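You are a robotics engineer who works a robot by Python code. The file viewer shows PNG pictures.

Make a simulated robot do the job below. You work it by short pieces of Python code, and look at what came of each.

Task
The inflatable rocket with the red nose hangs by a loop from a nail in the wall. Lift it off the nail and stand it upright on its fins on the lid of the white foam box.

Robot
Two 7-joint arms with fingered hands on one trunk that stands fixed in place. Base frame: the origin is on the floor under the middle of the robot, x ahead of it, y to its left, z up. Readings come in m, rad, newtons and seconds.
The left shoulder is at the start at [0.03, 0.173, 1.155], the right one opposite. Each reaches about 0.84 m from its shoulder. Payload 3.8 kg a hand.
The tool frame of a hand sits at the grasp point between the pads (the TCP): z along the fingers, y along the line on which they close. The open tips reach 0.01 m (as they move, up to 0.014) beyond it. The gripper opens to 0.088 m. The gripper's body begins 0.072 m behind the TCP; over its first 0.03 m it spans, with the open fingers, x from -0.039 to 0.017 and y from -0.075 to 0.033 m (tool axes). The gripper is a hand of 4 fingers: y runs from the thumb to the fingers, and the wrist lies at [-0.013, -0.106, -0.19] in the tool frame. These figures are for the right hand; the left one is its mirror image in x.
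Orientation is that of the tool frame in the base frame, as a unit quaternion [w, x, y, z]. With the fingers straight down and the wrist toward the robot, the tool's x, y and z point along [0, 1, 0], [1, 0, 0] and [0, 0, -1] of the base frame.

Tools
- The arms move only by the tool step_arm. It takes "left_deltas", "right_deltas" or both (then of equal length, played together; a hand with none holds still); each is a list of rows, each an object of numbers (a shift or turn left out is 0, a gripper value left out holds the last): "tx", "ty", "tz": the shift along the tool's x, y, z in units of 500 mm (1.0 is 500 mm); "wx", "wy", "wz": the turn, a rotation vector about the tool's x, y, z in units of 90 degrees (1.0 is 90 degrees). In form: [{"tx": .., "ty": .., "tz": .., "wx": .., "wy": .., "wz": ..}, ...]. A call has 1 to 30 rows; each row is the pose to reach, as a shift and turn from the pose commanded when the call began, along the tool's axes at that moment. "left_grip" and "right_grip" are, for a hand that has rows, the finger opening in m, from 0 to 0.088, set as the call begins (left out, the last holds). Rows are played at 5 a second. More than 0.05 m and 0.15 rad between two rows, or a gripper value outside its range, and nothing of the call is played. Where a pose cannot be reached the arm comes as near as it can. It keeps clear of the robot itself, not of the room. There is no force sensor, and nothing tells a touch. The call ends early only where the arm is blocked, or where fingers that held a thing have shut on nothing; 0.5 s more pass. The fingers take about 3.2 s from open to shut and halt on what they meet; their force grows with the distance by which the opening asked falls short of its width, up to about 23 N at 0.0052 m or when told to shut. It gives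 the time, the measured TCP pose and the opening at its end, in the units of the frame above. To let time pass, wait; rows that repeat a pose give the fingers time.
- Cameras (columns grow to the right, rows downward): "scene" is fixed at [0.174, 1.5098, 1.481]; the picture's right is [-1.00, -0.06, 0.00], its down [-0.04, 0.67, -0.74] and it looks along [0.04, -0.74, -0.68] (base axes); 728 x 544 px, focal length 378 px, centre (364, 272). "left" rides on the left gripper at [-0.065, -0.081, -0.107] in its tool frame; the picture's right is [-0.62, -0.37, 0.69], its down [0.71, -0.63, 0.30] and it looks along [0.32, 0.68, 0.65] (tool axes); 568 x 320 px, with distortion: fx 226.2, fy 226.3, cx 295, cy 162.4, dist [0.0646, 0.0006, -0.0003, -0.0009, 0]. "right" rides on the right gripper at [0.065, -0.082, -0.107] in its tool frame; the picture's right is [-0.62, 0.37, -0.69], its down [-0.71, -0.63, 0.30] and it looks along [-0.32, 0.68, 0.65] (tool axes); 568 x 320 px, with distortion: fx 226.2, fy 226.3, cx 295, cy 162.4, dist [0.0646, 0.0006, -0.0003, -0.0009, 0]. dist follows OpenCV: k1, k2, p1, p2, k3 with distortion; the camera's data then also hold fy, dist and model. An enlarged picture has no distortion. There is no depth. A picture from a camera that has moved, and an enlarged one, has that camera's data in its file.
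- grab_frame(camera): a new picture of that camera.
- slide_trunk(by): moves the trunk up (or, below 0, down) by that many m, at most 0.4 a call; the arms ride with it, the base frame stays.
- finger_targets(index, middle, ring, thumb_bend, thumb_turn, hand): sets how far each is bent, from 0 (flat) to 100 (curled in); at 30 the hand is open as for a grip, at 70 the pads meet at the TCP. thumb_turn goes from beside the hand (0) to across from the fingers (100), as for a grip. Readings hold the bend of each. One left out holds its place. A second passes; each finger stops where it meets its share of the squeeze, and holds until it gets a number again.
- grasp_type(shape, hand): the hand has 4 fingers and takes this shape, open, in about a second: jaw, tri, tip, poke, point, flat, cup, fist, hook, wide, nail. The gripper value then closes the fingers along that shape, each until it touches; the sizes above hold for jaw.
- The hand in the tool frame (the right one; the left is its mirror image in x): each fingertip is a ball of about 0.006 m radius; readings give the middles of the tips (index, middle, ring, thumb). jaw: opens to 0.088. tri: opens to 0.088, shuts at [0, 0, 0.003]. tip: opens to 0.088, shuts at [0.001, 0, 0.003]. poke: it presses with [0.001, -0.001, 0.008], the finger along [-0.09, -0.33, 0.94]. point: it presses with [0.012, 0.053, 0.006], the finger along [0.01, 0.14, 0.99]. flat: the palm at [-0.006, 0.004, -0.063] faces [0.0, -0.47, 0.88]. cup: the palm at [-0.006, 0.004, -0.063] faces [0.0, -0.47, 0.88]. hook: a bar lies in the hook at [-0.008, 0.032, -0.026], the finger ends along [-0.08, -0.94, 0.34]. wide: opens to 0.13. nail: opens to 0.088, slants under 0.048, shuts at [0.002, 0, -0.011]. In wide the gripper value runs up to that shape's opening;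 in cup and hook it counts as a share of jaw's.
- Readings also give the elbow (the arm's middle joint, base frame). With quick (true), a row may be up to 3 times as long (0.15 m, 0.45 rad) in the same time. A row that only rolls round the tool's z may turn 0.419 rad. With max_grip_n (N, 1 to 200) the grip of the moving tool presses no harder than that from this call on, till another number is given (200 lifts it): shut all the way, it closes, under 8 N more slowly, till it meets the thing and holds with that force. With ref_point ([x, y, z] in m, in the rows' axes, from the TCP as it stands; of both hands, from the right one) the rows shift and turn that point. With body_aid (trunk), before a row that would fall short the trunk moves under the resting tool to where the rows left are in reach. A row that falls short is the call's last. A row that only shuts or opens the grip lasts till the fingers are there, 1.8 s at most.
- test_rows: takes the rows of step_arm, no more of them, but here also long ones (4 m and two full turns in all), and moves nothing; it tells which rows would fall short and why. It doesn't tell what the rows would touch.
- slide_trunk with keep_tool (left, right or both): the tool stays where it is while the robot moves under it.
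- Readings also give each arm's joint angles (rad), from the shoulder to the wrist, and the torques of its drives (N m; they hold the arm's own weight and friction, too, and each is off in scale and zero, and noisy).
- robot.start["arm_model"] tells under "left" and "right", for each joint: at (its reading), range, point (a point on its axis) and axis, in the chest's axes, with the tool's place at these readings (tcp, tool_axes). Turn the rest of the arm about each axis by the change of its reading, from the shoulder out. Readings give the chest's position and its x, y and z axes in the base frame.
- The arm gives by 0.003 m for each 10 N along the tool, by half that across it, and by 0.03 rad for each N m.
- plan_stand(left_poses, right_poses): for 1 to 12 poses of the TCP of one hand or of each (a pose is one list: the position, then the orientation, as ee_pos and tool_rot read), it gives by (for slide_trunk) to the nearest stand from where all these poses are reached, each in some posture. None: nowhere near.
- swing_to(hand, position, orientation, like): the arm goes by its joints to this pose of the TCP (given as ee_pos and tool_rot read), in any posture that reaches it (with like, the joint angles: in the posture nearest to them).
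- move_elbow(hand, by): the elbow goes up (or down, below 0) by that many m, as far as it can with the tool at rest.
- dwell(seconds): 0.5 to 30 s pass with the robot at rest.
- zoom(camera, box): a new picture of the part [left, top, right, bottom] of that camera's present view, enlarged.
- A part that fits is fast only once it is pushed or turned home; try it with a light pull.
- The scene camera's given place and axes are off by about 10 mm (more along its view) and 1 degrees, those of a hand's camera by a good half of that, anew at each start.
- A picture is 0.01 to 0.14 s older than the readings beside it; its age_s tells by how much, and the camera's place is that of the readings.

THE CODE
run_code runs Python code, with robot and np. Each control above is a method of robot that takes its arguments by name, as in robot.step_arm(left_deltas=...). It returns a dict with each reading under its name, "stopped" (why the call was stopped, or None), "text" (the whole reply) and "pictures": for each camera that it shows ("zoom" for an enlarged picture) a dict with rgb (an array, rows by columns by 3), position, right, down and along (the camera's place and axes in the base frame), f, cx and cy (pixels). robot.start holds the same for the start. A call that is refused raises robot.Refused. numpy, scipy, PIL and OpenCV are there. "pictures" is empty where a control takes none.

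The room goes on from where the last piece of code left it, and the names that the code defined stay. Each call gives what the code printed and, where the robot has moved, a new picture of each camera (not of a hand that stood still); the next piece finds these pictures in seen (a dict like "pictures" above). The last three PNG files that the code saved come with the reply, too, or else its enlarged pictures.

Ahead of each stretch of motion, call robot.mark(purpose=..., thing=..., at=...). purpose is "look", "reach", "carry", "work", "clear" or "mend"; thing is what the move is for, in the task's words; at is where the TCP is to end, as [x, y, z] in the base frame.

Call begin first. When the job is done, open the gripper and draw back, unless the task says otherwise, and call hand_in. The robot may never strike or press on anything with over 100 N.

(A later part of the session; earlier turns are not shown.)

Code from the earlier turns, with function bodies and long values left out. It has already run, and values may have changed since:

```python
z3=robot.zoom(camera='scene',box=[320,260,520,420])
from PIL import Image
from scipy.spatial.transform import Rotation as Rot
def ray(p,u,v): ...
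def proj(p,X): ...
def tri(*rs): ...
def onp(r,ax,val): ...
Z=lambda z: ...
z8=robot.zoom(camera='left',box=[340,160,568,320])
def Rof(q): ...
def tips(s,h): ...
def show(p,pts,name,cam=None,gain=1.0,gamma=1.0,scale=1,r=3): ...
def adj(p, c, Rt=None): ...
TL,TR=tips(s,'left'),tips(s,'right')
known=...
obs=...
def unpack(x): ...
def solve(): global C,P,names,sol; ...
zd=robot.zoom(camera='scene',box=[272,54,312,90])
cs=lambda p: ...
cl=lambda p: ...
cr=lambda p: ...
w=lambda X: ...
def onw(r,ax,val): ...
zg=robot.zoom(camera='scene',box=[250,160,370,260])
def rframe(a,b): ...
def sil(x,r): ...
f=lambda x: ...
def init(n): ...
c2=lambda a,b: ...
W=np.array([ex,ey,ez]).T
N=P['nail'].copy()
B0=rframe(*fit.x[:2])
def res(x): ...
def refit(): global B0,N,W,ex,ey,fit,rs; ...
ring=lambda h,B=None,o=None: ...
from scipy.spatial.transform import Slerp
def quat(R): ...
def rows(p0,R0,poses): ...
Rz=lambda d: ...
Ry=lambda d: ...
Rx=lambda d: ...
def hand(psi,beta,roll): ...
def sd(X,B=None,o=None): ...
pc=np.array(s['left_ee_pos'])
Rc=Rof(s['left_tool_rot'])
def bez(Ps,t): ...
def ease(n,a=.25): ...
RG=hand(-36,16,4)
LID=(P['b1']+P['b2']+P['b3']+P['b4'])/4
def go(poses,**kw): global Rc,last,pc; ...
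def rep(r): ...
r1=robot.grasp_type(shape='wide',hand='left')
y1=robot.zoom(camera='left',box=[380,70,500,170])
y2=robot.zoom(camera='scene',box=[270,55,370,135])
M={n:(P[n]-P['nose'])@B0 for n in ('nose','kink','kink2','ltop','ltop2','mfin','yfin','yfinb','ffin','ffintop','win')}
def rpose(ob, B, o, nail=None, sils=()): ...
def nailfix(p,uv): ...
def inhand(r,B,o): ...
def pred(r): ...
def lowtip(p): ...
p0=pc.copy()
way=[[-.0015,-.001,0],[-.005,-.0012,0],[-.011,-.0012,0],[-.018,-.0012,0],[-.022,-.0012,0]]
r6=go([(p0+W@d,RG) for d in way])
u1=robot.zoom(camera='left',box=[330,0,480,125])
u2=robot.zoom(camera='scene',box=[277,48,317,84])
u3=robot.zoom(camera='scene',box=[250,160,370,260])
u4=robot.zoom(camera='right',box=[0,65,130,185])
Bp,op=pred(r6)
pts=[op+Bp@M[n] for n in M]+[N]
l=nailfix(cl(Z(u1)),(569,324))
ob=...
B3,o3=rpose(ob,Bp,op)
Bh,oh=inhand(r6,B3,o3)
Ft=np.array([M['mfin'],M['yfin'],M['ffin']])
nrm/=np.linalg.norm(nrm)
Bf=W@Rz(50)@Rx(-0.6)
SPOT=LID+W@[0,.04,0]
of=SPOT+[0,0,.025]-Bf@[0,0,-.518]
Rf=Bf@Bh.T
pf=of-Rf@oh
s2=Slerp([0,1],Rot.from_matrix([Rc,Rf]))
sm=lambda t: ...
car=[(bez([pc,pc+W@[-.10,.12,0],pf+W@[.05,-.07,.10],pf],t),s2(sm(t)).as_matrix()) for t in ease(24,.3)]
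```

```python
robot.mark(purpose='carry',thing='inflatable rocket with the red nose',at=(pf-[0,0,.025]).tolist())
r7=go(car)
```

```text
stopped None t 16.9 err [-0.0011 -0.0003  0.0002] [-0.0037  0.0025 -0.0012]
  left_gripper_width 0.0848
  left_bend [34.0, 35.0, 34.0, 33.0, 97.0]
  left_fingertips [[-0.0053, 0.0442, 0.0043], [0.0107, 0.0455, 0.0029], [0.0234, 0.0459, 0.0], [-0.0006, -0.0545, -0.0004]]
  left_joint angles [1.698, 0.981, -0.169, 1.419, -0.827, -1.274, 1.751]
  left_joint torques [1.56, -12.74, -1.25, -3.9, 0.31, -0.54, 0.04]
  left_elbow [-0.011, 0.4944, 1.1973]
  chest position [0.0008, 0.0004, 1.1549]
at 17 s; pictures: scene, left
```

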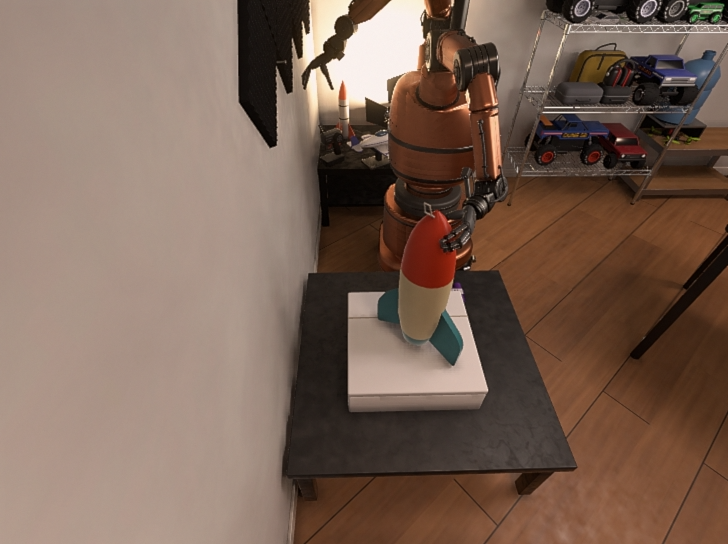

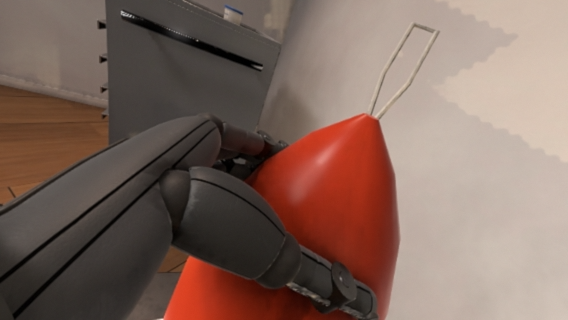

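```python
v1=robot.zoom(camera='left',box=[330,0,480,125])
v2=robot.zoom(camera='scene',box=[385,190,505,280])
v3=robot.zoom(camera='scene',box=[360,282,480,372])
Bp,op=pred(r7);pts=[op+Bp@M[n] for n in M]+list(tips(r7,'left'))+ring(.19,Bp,op)
show(cl(Z(v1)),pts,'a.png',gamma=.8,scale=2,r=2);show(cs(Z(v2)),pts,'b.png',gamma=.7,scale=2,r=3);show(cs(Z(v3)),pts,'c.png',gamma=.8,scale=2,r=3)
```

```text
at 17 s; pictures: a.png, b.png, c.png
```

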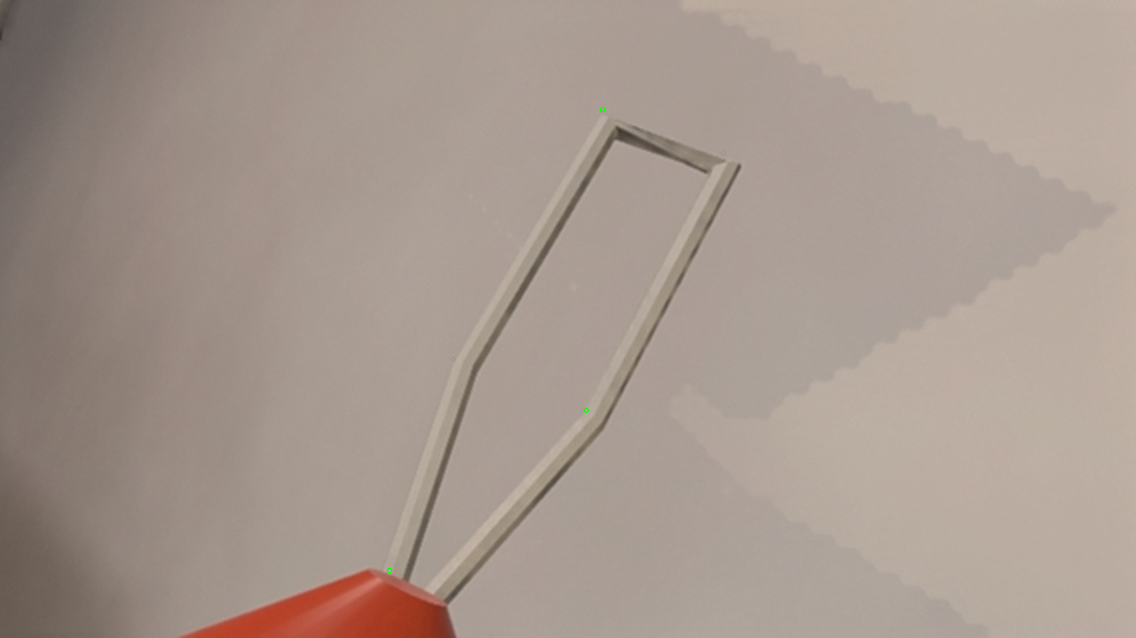

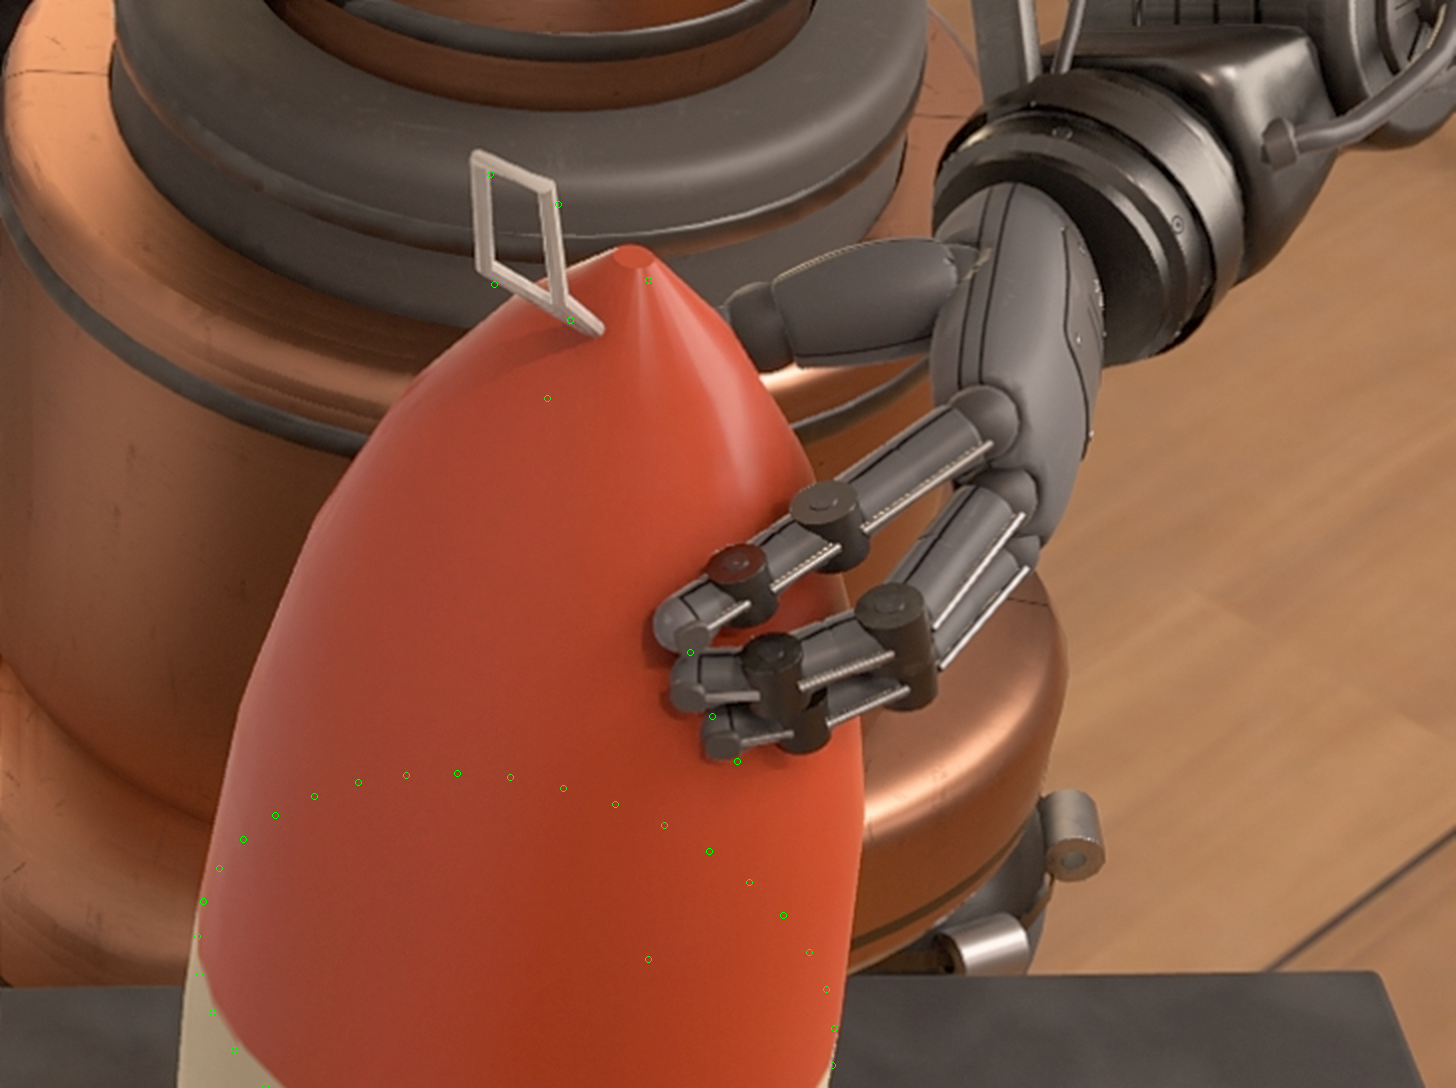

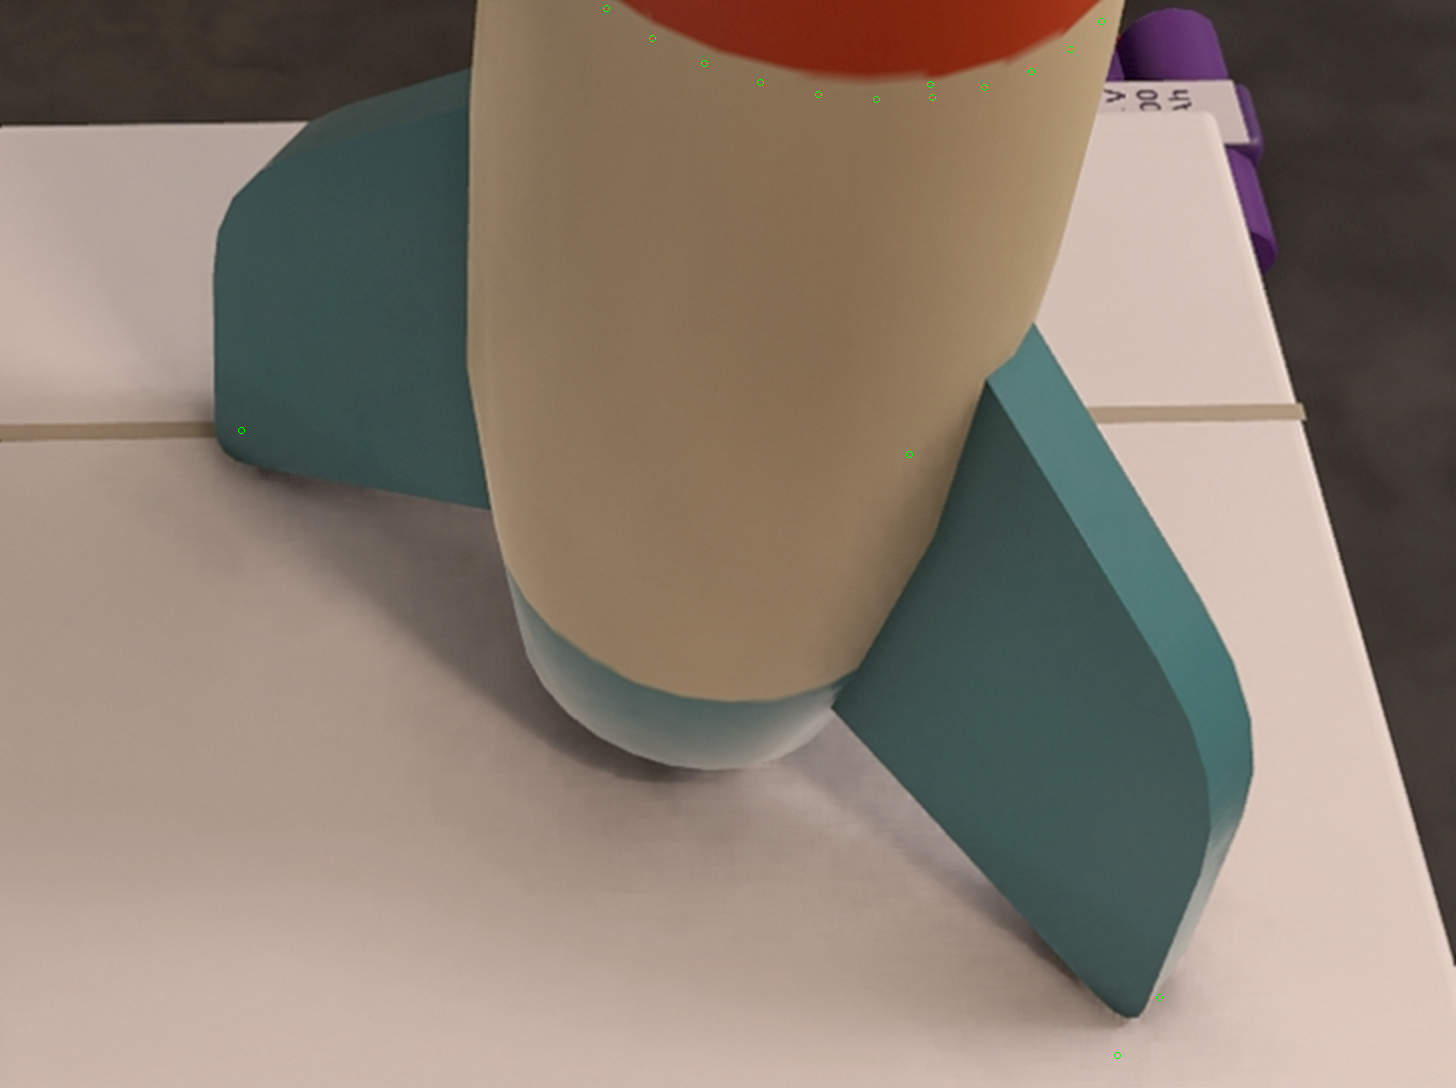

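```python
keep={k:P[k].copy() for k in P};Ckeep={k:C[k].copy() for k in C};Mkeep=dict(M)
T7=tips(r7,'left');T1=tips(r1,'left')
known+= [('s',Z(v2),T7[0],(339.5,311.5),3),('s',Z(v2),T7[1],(348.5,341.5),3),('s',Z(v2),T7[2],(362.5,366),3),
('s',Z(y2),T1[0],(290,356.5),3),('s',Z(y2),T1[1],(295,394),3),('s',Z(y2),T1[2],(306,432),3),('s',Z(y2),TR[3],(446.5,230),3)]
obs['nail'].append(('l',Z(y1),(340,62),3));obs['nose'].append(('l',Z(y1),(214.5,272),3))
solve();refit()
LID=(P['b1']+P['b2']+P['b3']+P['b4'])/4;print('lid',LID)
P['ltop2']=tri(ray(cs(Z(zd)),223,111),ray(cl(Z(y1)),316.5,38))[0]
P['yfinb']=W@onw(ray(cs(Z(zg)),311,506.5),1,w(P['yfin'])[1])+N
M={n:(P[n]-P['nose'])@B0 for n in Mkeep}
l=nailfix(cl(Z(u1)),(569,324))
ob=[('nose',l,(408,586),1.5),('kink',l,(598,416),1.5),('kink2',l,(467,365),1.5),('ltop2',l,(615,114),1.5),('ltop',l,(737,158),1.5),
('nose',cs(Z(u2)),(1141,802),2),('kink2',cs(Z(u2)),(628,582),2),('ltop',cs(Z(u2)),(506,150),3),('ltop2',cs(Z(u2)),(495,203),3),
('yfin',cs(Z(u3)),(813,931),2),('yfinb',cs(Z(u3)),(746,931),2),('ffin',cs(Z(u3)),(1139,658),3),('mfin',cr(Z(u4)),lowtip(Z(u4)),3)]
B3,o3=rpose(ob,B3,o3);Bh,oh=inhand(r6,B3,o3)
Bp,op=pred(r7)
M['mfinb']=M['mfin']+M['yfinb']-M['yfin']
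for n in ('nose','mfin','mfinb','yfin','yfinb','ffin'): print(n,(op+Bp@M[n]).round(4))
pts=[op+Bp@M[n] for n in M]+list(T7)+ring(.19,Bp,op)+ring(.47,Bp,op)+ring(.40,Bp,op)
show(cs(Z(v2)),pts,'b.png',gamma=.7,scale=2,r=3);show(cs(Z(v3)),pts,'c.png',gamma=.8,scale=2,r=3)
```

```text
cost 26.43992491328892
s [-0.0084  0.0019 -0.0153 -0.0365 -0.0084 -0.0207] [0.0031 0.0021 0.0024 0.002  0.003  0.0016]
l [-0.0046  0.0016  0.008  -0.005  -0.0038  0.0021] [0.0009 0.0007 0.0008 0.0037 0.0031 0.004 ]
r [-0.0009  0.0052  0.0039 -0.0059 -0.0016 -0.0028] [0.001  0.001  0.0027 0.0042 0.0041 0.0033]
nail [0.4832 0.4038 1.1714] [0.0008 0.0008 0.0006]
nose [0.4398 0.4002 1.1211] [0.0007 0.0007 0.0005]
loopbase [0.4533 0.401  1.115 ] [0.0028 0.0028 0.0019]
kink [0.4838 0.3957 1.1446] [0.001  0.0008 0.0006]
ltop [0.4909 0.3971 1.1749] [0.001  0.0009 0.0007]
ffin [0.3572 0.3955 0.5924] [0.0026 0.0036 0.0042]
ffintop [0.3981 0.4056 0.8072] [0.0013 0.0013 0.0019]
win [0.3883 0.3946 0.8785] [0.002  0.0018 0.0034]
yfin [0.4544 0.5499 0.6025] [0.0018 0.0031 0.0029]
t1 [0.5062 0.3715 0.3254] [0.0023 0.0028 0.003 ]
t2 [-0.3276  0.282   0.3254] [0.0034 0.0035 0.003 ]
t3 [-0.4145  1.0924  0.3254] [0.003  0.0032 0.003 ]
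t4 [0.4192 1.182  0.3254] [0.0022 0.0024 0.003 ]
b1 [0.3072 0.5638 0.4267] [0.0022 0.0054 0.0061]
b2 [-0.117   0.5186  0.4267] [0.0029 0.0059 0.0061]
b3 [-0.1608  0.9294  0.4267] [0.003  0.0043 0.0061]
b4 [0.2635 0.9746 0.4267] [0.0021 0.0037 0.0061]
kink2 [0.4823 0.4121 1.1442] [0.0011 0.0026 0.001 ]
mfin [0.4843 0.2528 0.6011] [0.0025 0.002  0.0062]
f1 [ 0.5172  0.343  -0.    ] [0.003  0.0041 0.0005]
f2 [ 0.5694 -0.1453 -0.    ] [0.0037 0.0043 0.0005]
f3 [0.4163 1.288  0.    ] [0.0026 0.003  0.0005]
f4 [ 0.5607 -0.061   0.    ] [0.0037 0.0048 0.0005]
g1 [ 0.3017  0.1275 -0.    ] [0.0034 0.0041 0.0005]
g2 [ 0.2597  0.0845 -0.    ] [0.0036 0.004  0.0005]
g3 [ 0.2441 -0.472   0.    ] [0.0049 0.0053 0.0005]
te1 [0.1664 0.3326 0.3254] [0.0028 0.0032 0.003 ]
te2 [0.4448 0.9464 0.3254] [0.0024 0.008  0.003 ]
leg [0.4035 1.164  0.    ] [0.0026 0.0029 0.0005]
wall yaw 6.125397593189115
nose [-0.0435  0.0011 -0.0503]
loopbase [-0.03    0.0004 -0.0564]
kink [-0.0002 -0.0082 -0.0268]
kink2 [ 0.      0.0083 -0.0272]
ltop [ 0.007  -0.0075  0.0036]
mfin [-0.015  -0.1502 -0.5703]
ffin [-0.1261  0.0052 -0.579 ]
yfin [-0.013   0.1484 -0.5689]
win [-0.0953  0.0009 -0.2928]
f1 [ 0.0273 -0.0641 -1.1714]
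nail base [ 0.0424  0.     -0.    ]
[-0.0064 -0.077   1.0925  0.0041  0.0245  0.0431  0.0556  0.0631  0.0674
  0.0654  0.0601  0.0406] [-0.36576702 -4.41404636]
[-0.2 -0.4  0.2  0.1  0.  -0.3  0.6 -0.6 -0.8  0.4  0.4 -0.3  0.1 -0.6
  0.3  0.1  0.8 -0.3  0.2  0.9 -1.  -0.   0.5  0.4  0.2  0.4 -0.3  0.6
 -0.5 -0.7 -0.9  0.3  0.1  0.4]
mfin [-0.0117 -0.148  -0.5215]
ffin [-0.1231  0.0075 -0.5207]
yfin [-0.0095  0.1506 -0.5184]
ffintop [-0.0649  0.0118 -0.3097]
win [-0.0703  0.0014 -0.2378]
kink [ 0.045  -0.0094  0.0201]
kink2 [0.0452 0.0071 0.0197]
ltop [ 0.0545 -0.0089  0.0498]
loopbase [ 0.013  -0.0006 -0.0071]
nail [ 0.0473 -0.0014  0.0468]
lid [0.0732305  0.74658811 0.4266733 ]
cam shift [ 0.0005 -0.0023 -0.0001]
res [-0.4 -1.9  0.9  0.1 -0.1  0.   0.6  0.4  0.4  0.2 -0.6  0.5  0.3  0.5
  0.4  0.7  0.3  0.6  0.5  0.5  0.4  0.8 -0.6 -0.4  1.1 -0.2]
sd [0.0002 0.0002 0.0001 0.0021 0.0013 0.0046]
rot in wall frame xyz [-2.85 -3.22  3.84]
nose [0.0653 0.7844 0.9752]
mfin [0.1839 0.6883 0.4548]
mfinb [0.1961 0.7064 0.4546]
yfin [-0.0624  0.8571  0.4556]
yfinb [-0.0502  0.8753  0.4553]
ffin [-0.0073  0.6829  0.4548]
at 17 s; pictures: b.png, c.png
```

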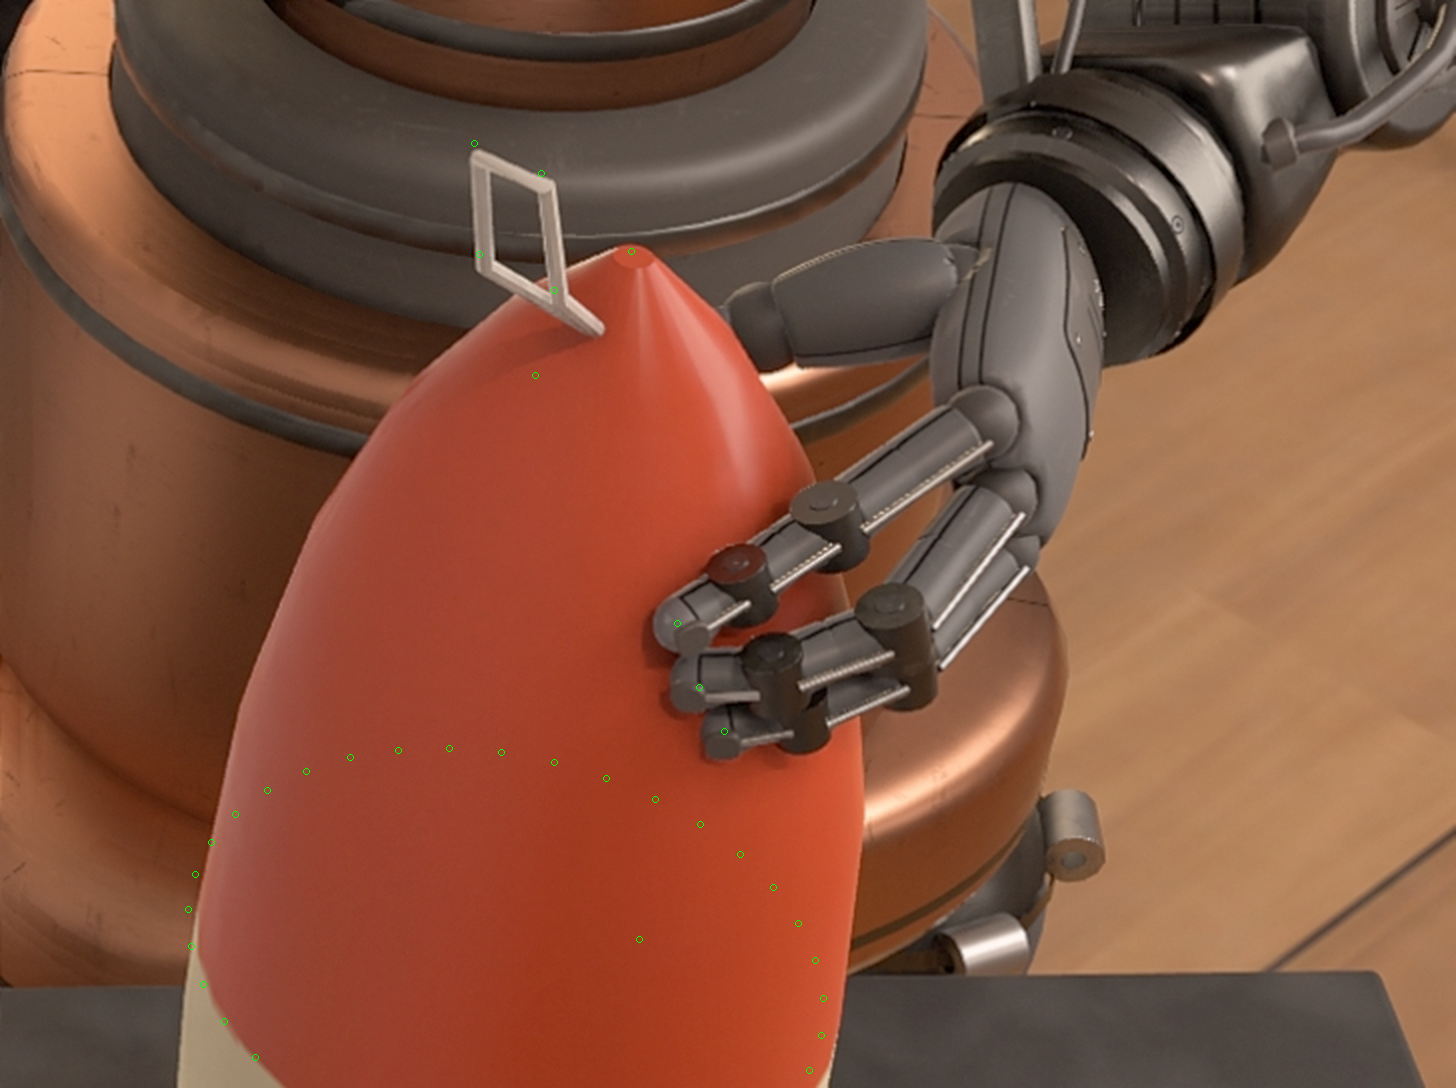

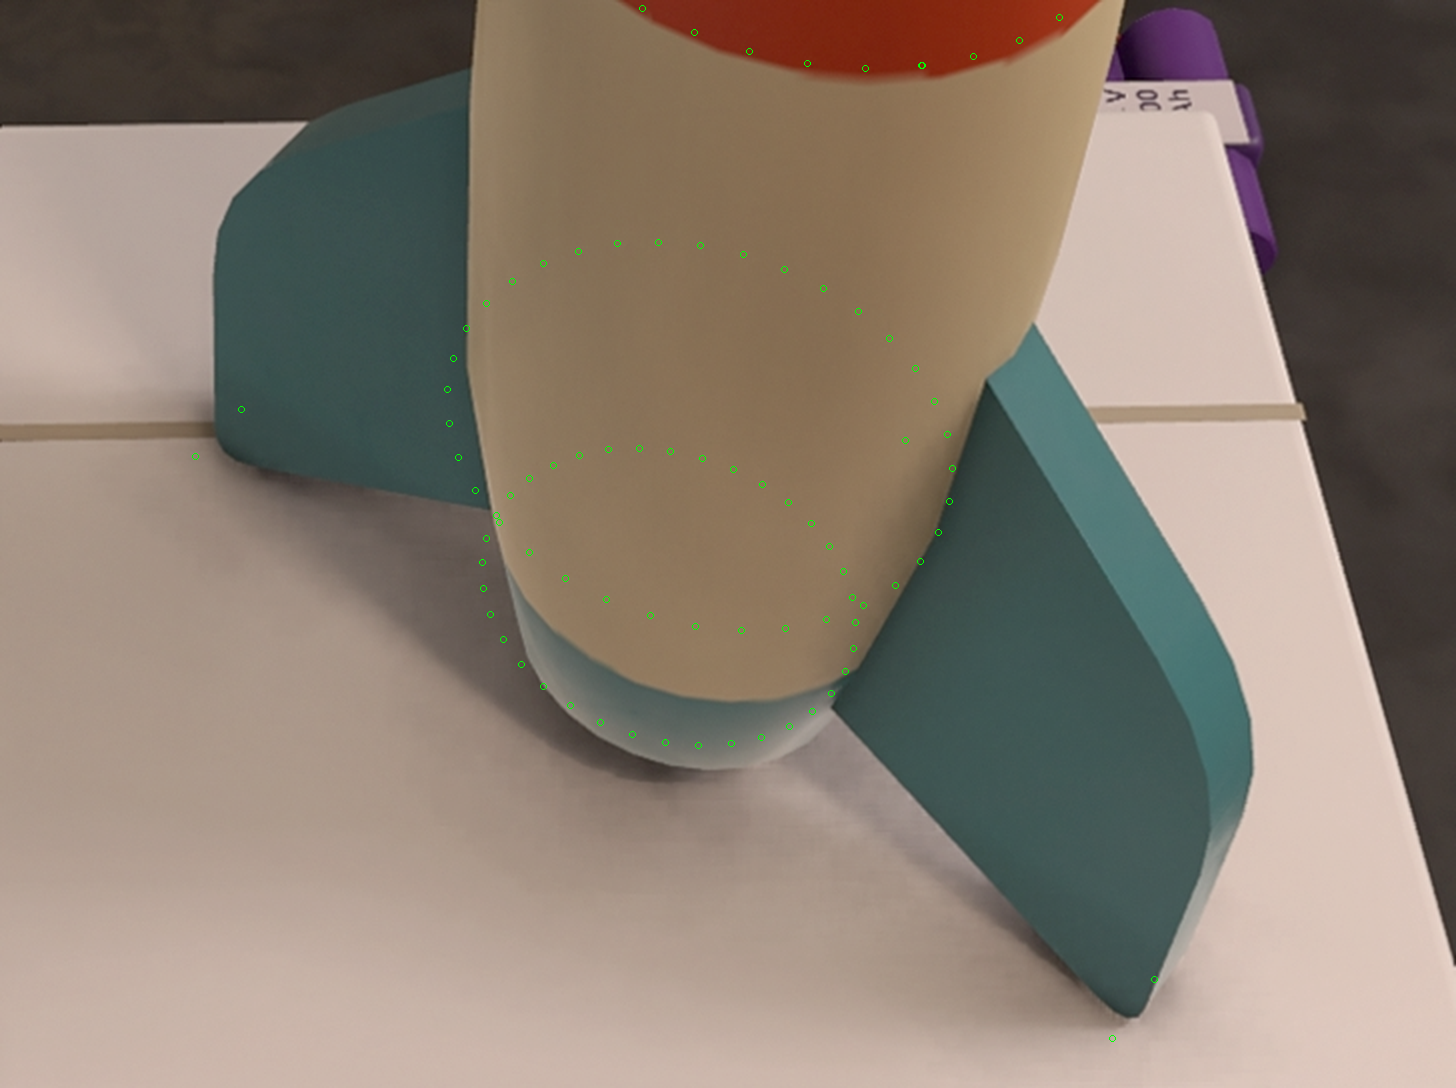

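```python
a=Z(z8)['rgb'][285:319,200:290]
Image.fromarray(a).resize((90*12,34*12),Image.BICUBIC).save('a.png')
v4=robot.zoom(camera='scene',box=[335,335,505,425])
show(Z(v4),[],'b.png',gamma=1,scale=2)
v5=robot.zoom(camera='scene',box=[425,335,485,380])
show(Z(v5),[],'c.png',gamma=1,scale=1)
for uv in [(250,301),(230,309)]: print(tri(ray(cs(Z(z3)),121,111),ray(cl(Z(z8)),*uv)))
print(onp(ray(cl(Z(z8)),252,301),2,.3254))
```

```text
(array([0.3059, 0.5639, 0.4268]), [0.0018, 0.0018])
(array([0.3058, 0.5836, 0.4487]), [0.0007, 0.0007])
[0.3088 0.5971 0.3254]
at 17 s; pictures: a.png, b.png, c.png
```

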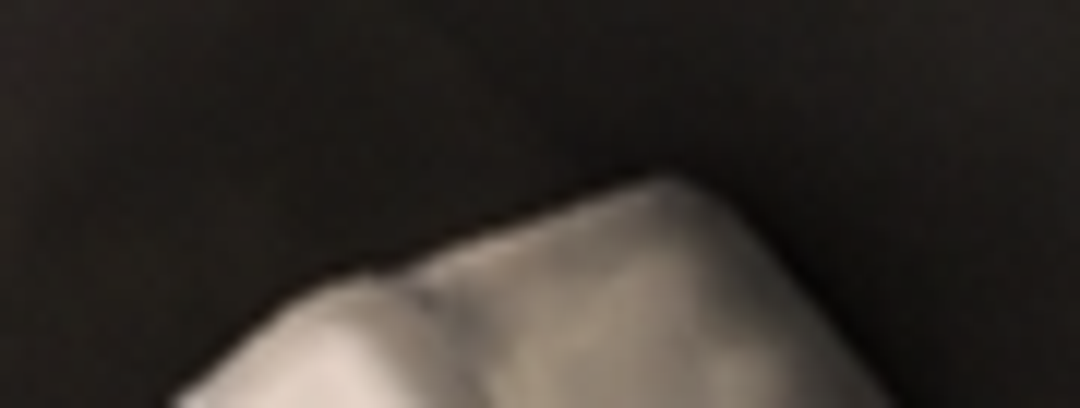

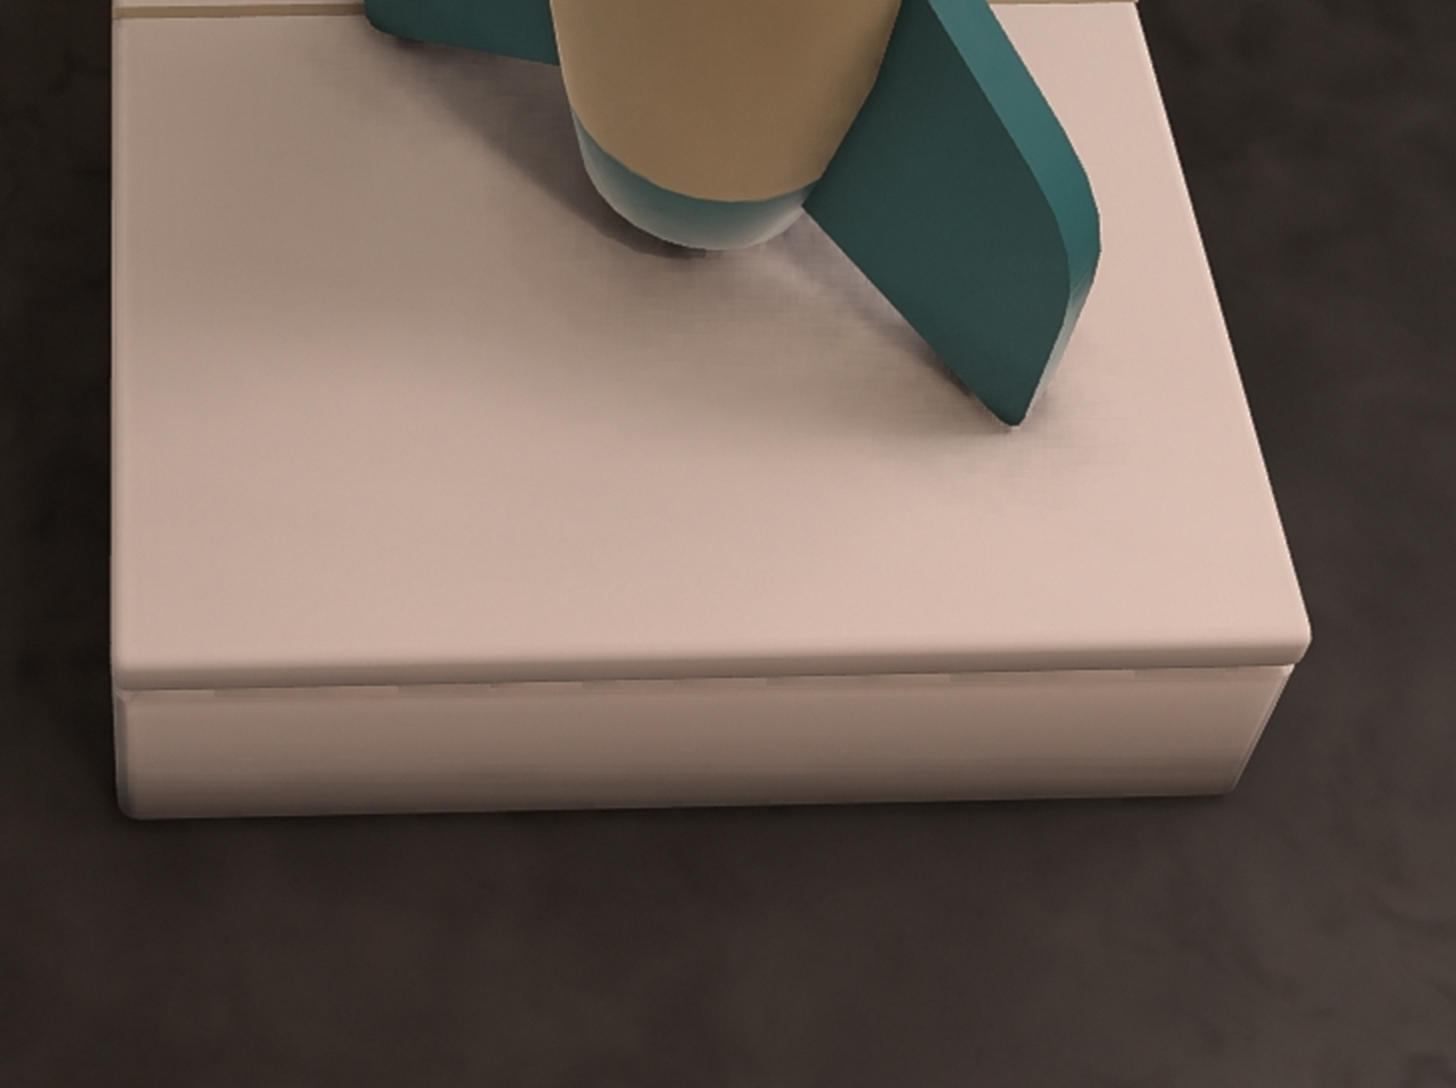

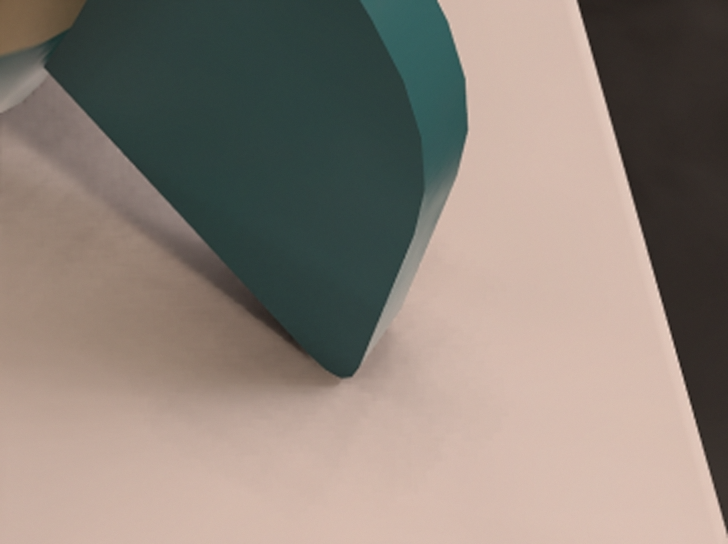

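```python
obs['b1']=[('s',Z(z3),(122,112),2),('l',Z(z8),(228,310.5),1.5)]
solve();refit()
LID=(P['b1']+P['b2']+P['b3']+P['b4'])/4;print('lid',LID)
# check by the front face: bottom edge on the table, lid edge straight above
fb=onp(ray(cs(Z(v4)),350,403),2,P['t1'][2]);print('front bottom',w(fb),'top edge z',onw(ray(cs(Z(v4)),350,327),1,w(fb)[1])[2]+N[2])
P['ltop2']=tri(ray(cs(Z(zd)),223,111),ray(cl(Z(y1)),316.5,38))[0]
P['yfinb']=W@onw(ray(cs(Z(zg)),311,506.5),1,w(P['yfin'])[1])+N
M={n:(P[n]-P['nose'])@B0 for n in Mkeep}
l=nailfix(cl(Z(u1)),(569,324))
ob=[('nose',l,(408,586),1.5),('kink',l,(598,416),1.5),('kink2',l,(467,365),1.5),('ltop2',l,(615,114),1.5),('ltop',l,(737,158),1.5),
('nose',cs(Z(u2)),(1141,802),2),('kink2',cs(Z(u2)),(628,582),2),('ltop',cs(Z(u2)),(506,150),3),('ltop2',cs(Z(u2)),(495,203),3),
('yfin',cs(Z(u3)),(813,931),2),('yfinb',cs(Z(u3)),(746,931),2),('ffin',cs(Z(u3)),(1139,658),3),('mfin',cr(Z(u4)),lowtip(Z(u4)),3)]
B3,o3=rpose(ob,B3,o3);Bh,oh=inhand(r6,B3,o3)
Bp,op=pred(r7)
M['mfinb']=M['mfin']+M['yfinb']-M['yfin']
l=cl(Z(v1))
ob=[('nose',l,(409,588),4),('kink',l,(596,422),4),('kink2',l,(464,370),4),('ltop2',l,(611,124),4),('ltop',l,(728,168),4),
('nose',cs(Z(v2)),(633,256),2),('kink',cs(Z(v2)),(485,268),2),('kink2',cs(Z(v2)),(560,304),2),('ltop',cs(Z(v2)),(479,158),2),('ltop2',cs(Z(v2)),(546,187),2),
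('yfinb',cs(Z(v3)),(1136,1016),4),('mfinb',cs(Z(v3)),(223,450),4)]
sils=[(cs(Z(v2)),uv) for uv in [(410,385),(315,520),(243,695),(200,905),(180,1040),(862,830),(835,1050)]]+[(cs(Z(v3)),uv) for uv in [(474,40),(468,200),(468,370),(505,565),(1122,10),(1058,240),(1036,310),(835,700)]]
B4,o4=rpose(ob,Bp,op,sils=sils)
print('pred',Rot.from_matrix(W.T@Bp).as_euler('xyz',degrees=True).round(2))
for n in ('nose','mfin','mfinb','yfin','yfinb','ffin'): print(n,(op+Bp@M[n]).round(4),(o4+B4@M[n]).round(4))
rpose(ob[:-2],Bp,op,sils=sils)
```

```text
cost 26.476914231634492
s [-0.0083  0.0017 -0.0154 -0.0366 -0.0086 -0.0206] [0.0031 0.0021 0.0024 0.002  0.003  0.0016]
l [-0.0046  0.0013  0.0078 -0.0065 -0.004   0.0013] [0.0009 0.0007 0.0008 0.0034 0.0031 0.0039]
r [-0.0008  0.0053  0.0039 -0.0057 -0.0018 -0.0028] [0.001  0.001  0.0027 0.0042 0.0041 0.0033]
nail [0.4831 0.4039 1.1715] [0.0008 0.0008 0.0006]
nose [0.4398 0.4003 1.1211] [0.0007 0.0007 0.0005]
loopbase [0.4532 0.4011 1.1151] [0.0028 0.0028 0.0019]
kink [0.4838 0.3958 1.1446] [0.001  0.0008 0.0006]
ltop [0.4909 0.3972 1.175 ] [0.001  0.0009 0.0007]
ffin [0.3571 0.3955 0.5923] [0.0026 0.0035 0.0042]
ffintop [0.398  0.4057 0.8072] [0.0013 0.0013 0.0019]
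win [0.3882 0.3946 0.8785] [0.002  0.0018 0.0034]
yfin [0.4544 0.5501 0.6026] [0.0018 0.003  0.0029]
t1 [0.5062 0.3716 0.3254] [0.0023 0.0028 0.003 ]
t2 [-0.3275  0.2822  0.3254] [0.0034 0.0035 0.003 ]
t3 [-0.4142  1.0926  0.3253] [0.003  0.0032 0.003 ]
t4 [0.4193 1.182  0.3254] [0.0022 0.0023 0.003 ]
b1 [0.305  0.5863 0.4505] [0.0018 0.0025 0.0029]
b2 [-0.11    0.5417  0.4506] [0.0024 0.003  0.0029]
b3 [-0.153   0.9426  0.4505] [0.0024 0.0031 0.0029]
b4 [0.2619 0.9872 0.4505] [0.002  0.0025 0.0029]
kink2 [0.4823 0.4122 1.1443] [0.0011 0.0026 0.001 ]
mfin [0.4843 0.253  0.6008] [0.0025 0.0019 0.0062]
f1 [ 0.5172  0.3433 -0.    ] [0.003  0.0041 0.0005]
f2 [ 0.5694 -0.145  -0.    ] [0.0037 0.0042 0.0005]
f3 [0.4166 1.2882 0.    ] [0.0026 0.003  0.0005]
f4 [ 0.5608 -0.0609  0.    ] [0.0037 0.0048 0.0005]
g1 [ 0.3015  0.1274 -0.    ] [0.0033 0.0041 0.0005]
g2 [ 0.2597  0.0847 -0.    ] [0.0036 0.004  0.0005]
g3 [ 0.2444 -0.4716  0.    ] [0.0049 0.0053 0.0005]
te1 [0.1659 0.3326 0.3254] [0.0028 0.0032 0.003 ]
te2 [0.4447 0.9474 0.3254] [0.0023 0.0077 0.003 ]
leg [ 0.4037  1.1641 -0.    ] [0.0026 0.0029 0.0005]
wall yaw 6.119839495014922
nose [-0.0435  0.001  -0.0503]
loopbase [-0.03    0.0004 -0.0564]
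kink [-0.0002 -0.0082 -0.0268]
kink2 [ 0.      0.0083 -0.0272]
ltop [ 0.007  -0.0075  0.0036]
mfin [-0.0149 -0.1502 -0.5707]
ffin [-0.1262  0.005  -0.5792]
yfin [-0.013   0.1484 -0.5688]
win [-0.0954  0.0009 -0.293 ]
f1 [ 0.0274 -0.0639 -1.1715]
nail base [ 0.0422  0.     -0.0001]
[-0.0057 -0.0772  1.0945  0.0041  0.0244  0.0431  0.0555  0.0631  0.0674
  0.0654  0.0601  0.0405] [-0.32466575 -4.42380108]
[-0.2 -0.4  0.2  0.1  0.  -0.3  0.6 -0.6 -0.8  0.4  0.4 -0.3  0.1 -0.6
  0.3  0.1  0.8 -0.4  0.1  0.9 -1.  -0.   0.5  0.4  0.2  0.3 -0.3  0.6
 -0.4 -0.7 -0.9  0.3  0.1  0.4]
mfin [-0.0116 -0.1483 -0.5219]
ffin [-0.1232  0.007  -0.5208]
yfin [-0.0095  0.1504 -0.5185]
ffintop [-0.0651  0.0116 -0.3098]
win [-0.0705  0.0012 -0.2379]
kink [ 0.0449 -0.0093  0.0201]
kink2 [0.0452 0.0072 0.0197]
ltop [ 0.0545 -0.0088  0.0498]
loopbase [ 0.013  -0.0006 -0.0071]
nail [ 0.0472 -0.0013  0.0468]
lid [0.07595753 0.76444217 0.4505373 ]
front bottom [-0.3747  0.5999 -0.8461] top edge z 0.4426649873929108
cam shift [ 0.0005 -0.0023 -0.0001]
res [-0.5 -1.7  0.8  0.1 -0.1 -0.1  0.6  0.5  0.5  0.2 -0.6  0.3  0.3  0.4
  0.4  0.7  0.4  0.7  0.6  0.5  0.4  0.8 -0.5 -0.4  1.1 -0.2]
sd [0.0002 0.0002 0.0001 0.0021 0.0013 0.0046]
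rot in wall frame xyz [-2.81 -3.23  3.83]
res [-2.6 -0.4 -2.1  0.3 -2.1  0.3 -2.   0.4 -1.7  0.4  0.1 -0.6 -1.1 -1.6
 -0.9 -1.7 -1.3 -1.2 -1.1 -1.1  0.4 -0.2 -0.7 -0.6 -1.4 -0.7 -0.3 -0.1
  0.2 -0.1  1.1  0.4 -0.5 -0.1 -0.   0.2  0.2 -0.3 -1.2]
sd [0.0003 0.0006 0.0004 0.0023 0.0013 0.0076]
rot in wall frame xyz [-0.22  1.12 50.33]
pred [-0.41  0.16 49.85]
nose [0.0652 0.7844 0.9753] [0.0648 0.7836 0.9742]
mfin [0.1838 0.6884 0.4545] [0.178  0.6823 0.4532]
mfinb [0.1961 0.7066 0.4543] [0.1902 0.7006 0.4527]
yfin [-0.0625  0.8573  0.4558] [-0.0696  0.8492  0.4554]
yfinb [-0.0502  0.8755  0.4555] [-0.0575  0.8674  0.4549]
ffin [-0.0073  0.6828  0.4547] [-0.013   0.6752  0.4559]
res [-2.6 -0.4 -2.1  0.3 -2.2  0.3 -2.1  0.4 -1.7  0.4  0.  -0.7 -1.1 -1.6
 -0.8 -1.7 -1.2 -1.2 -1.  -1.1 -1.5 -0.8 -0.4 -0.1  0.2 -0.1  1.2  0.4
 -0.4  0.   0.1  0.3  0.3 -0.3 -1. ]
sd [0.0004 0.0006 0.0004 0.003  0.0015 0.0104]
rot in wall frame xyz [-0.24  1.17 50.43]
at 17 s; pictures: none, as the robot has not moved
```

```python
base=o4+B4@[0,0,-.52]
ax=B4[:,1]
def setdown(t):
    dR=Rot.from_rotvec(-np.radians(.7)*min(1,t*1.3)*ax).as_matrix()
    return base+dR@(pc-base)-[0,0,.004*t],dR@Rc
ps=[setdown(t) for t in (.2,.5,.8,1)]
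robot.mark(purpose='carry',thing='inflatable rocket with the red nose',at=ps[-1][0].tolist())
r8=go(ps)
w1=robot.zoom(camera='left',box=[330,0,480,125])
w2=robot.zoom(camera='scene',box=[385,190,505,280])
w3=robot.zoom(camera='scene',box=[360,282,480,372])
Bh,oh=inhand(r7,B4,o4)
Bp,op=pred(r8);pts=[op+Bp@M[n] for n in M]+list(tips(r8,'left'))
show(cl(Z(w1)),pts,'a.png',gamma=.8,scale=2,r=2);show(cs(Z(w2)),pts,'b.png',gamma=.7,scale=2,r=3);show(cs(Z(w3)),pts,'c.png',gamma=.8,scale=2,r=3)
```

```text
stopped None t 18.0 err [-0.0014 -0.0006  0.0028] [ 0.0014 -0.0018  0.0031]
  left_gripper_width 0.0854
  left_bend [34.0, 35.0, 35.0, 33.0, 96.0]
  left_fingertips [[-0.0053, 0.0442, 0.0043], [0.0096, 0.0454, 0.0039], [0.0234, 0.045, 0.0004], [-0.0006, -0.0545, -0.0004]]
  left_joint angles [1.707, 0.991, -0.166, 1.424, -0.822, -1.302, 1.735]
  left_joint torques [0.83, -10.55, -1.35, -2.46, -0.01, 0.04, -0.13]
  left_elbow [-0.013, 0.4919, 1.1954]
  chest position [0.001, -0.0003, 1.1563]
at 18 s; pictures: scene, left, a.png, b.png, c.png
```

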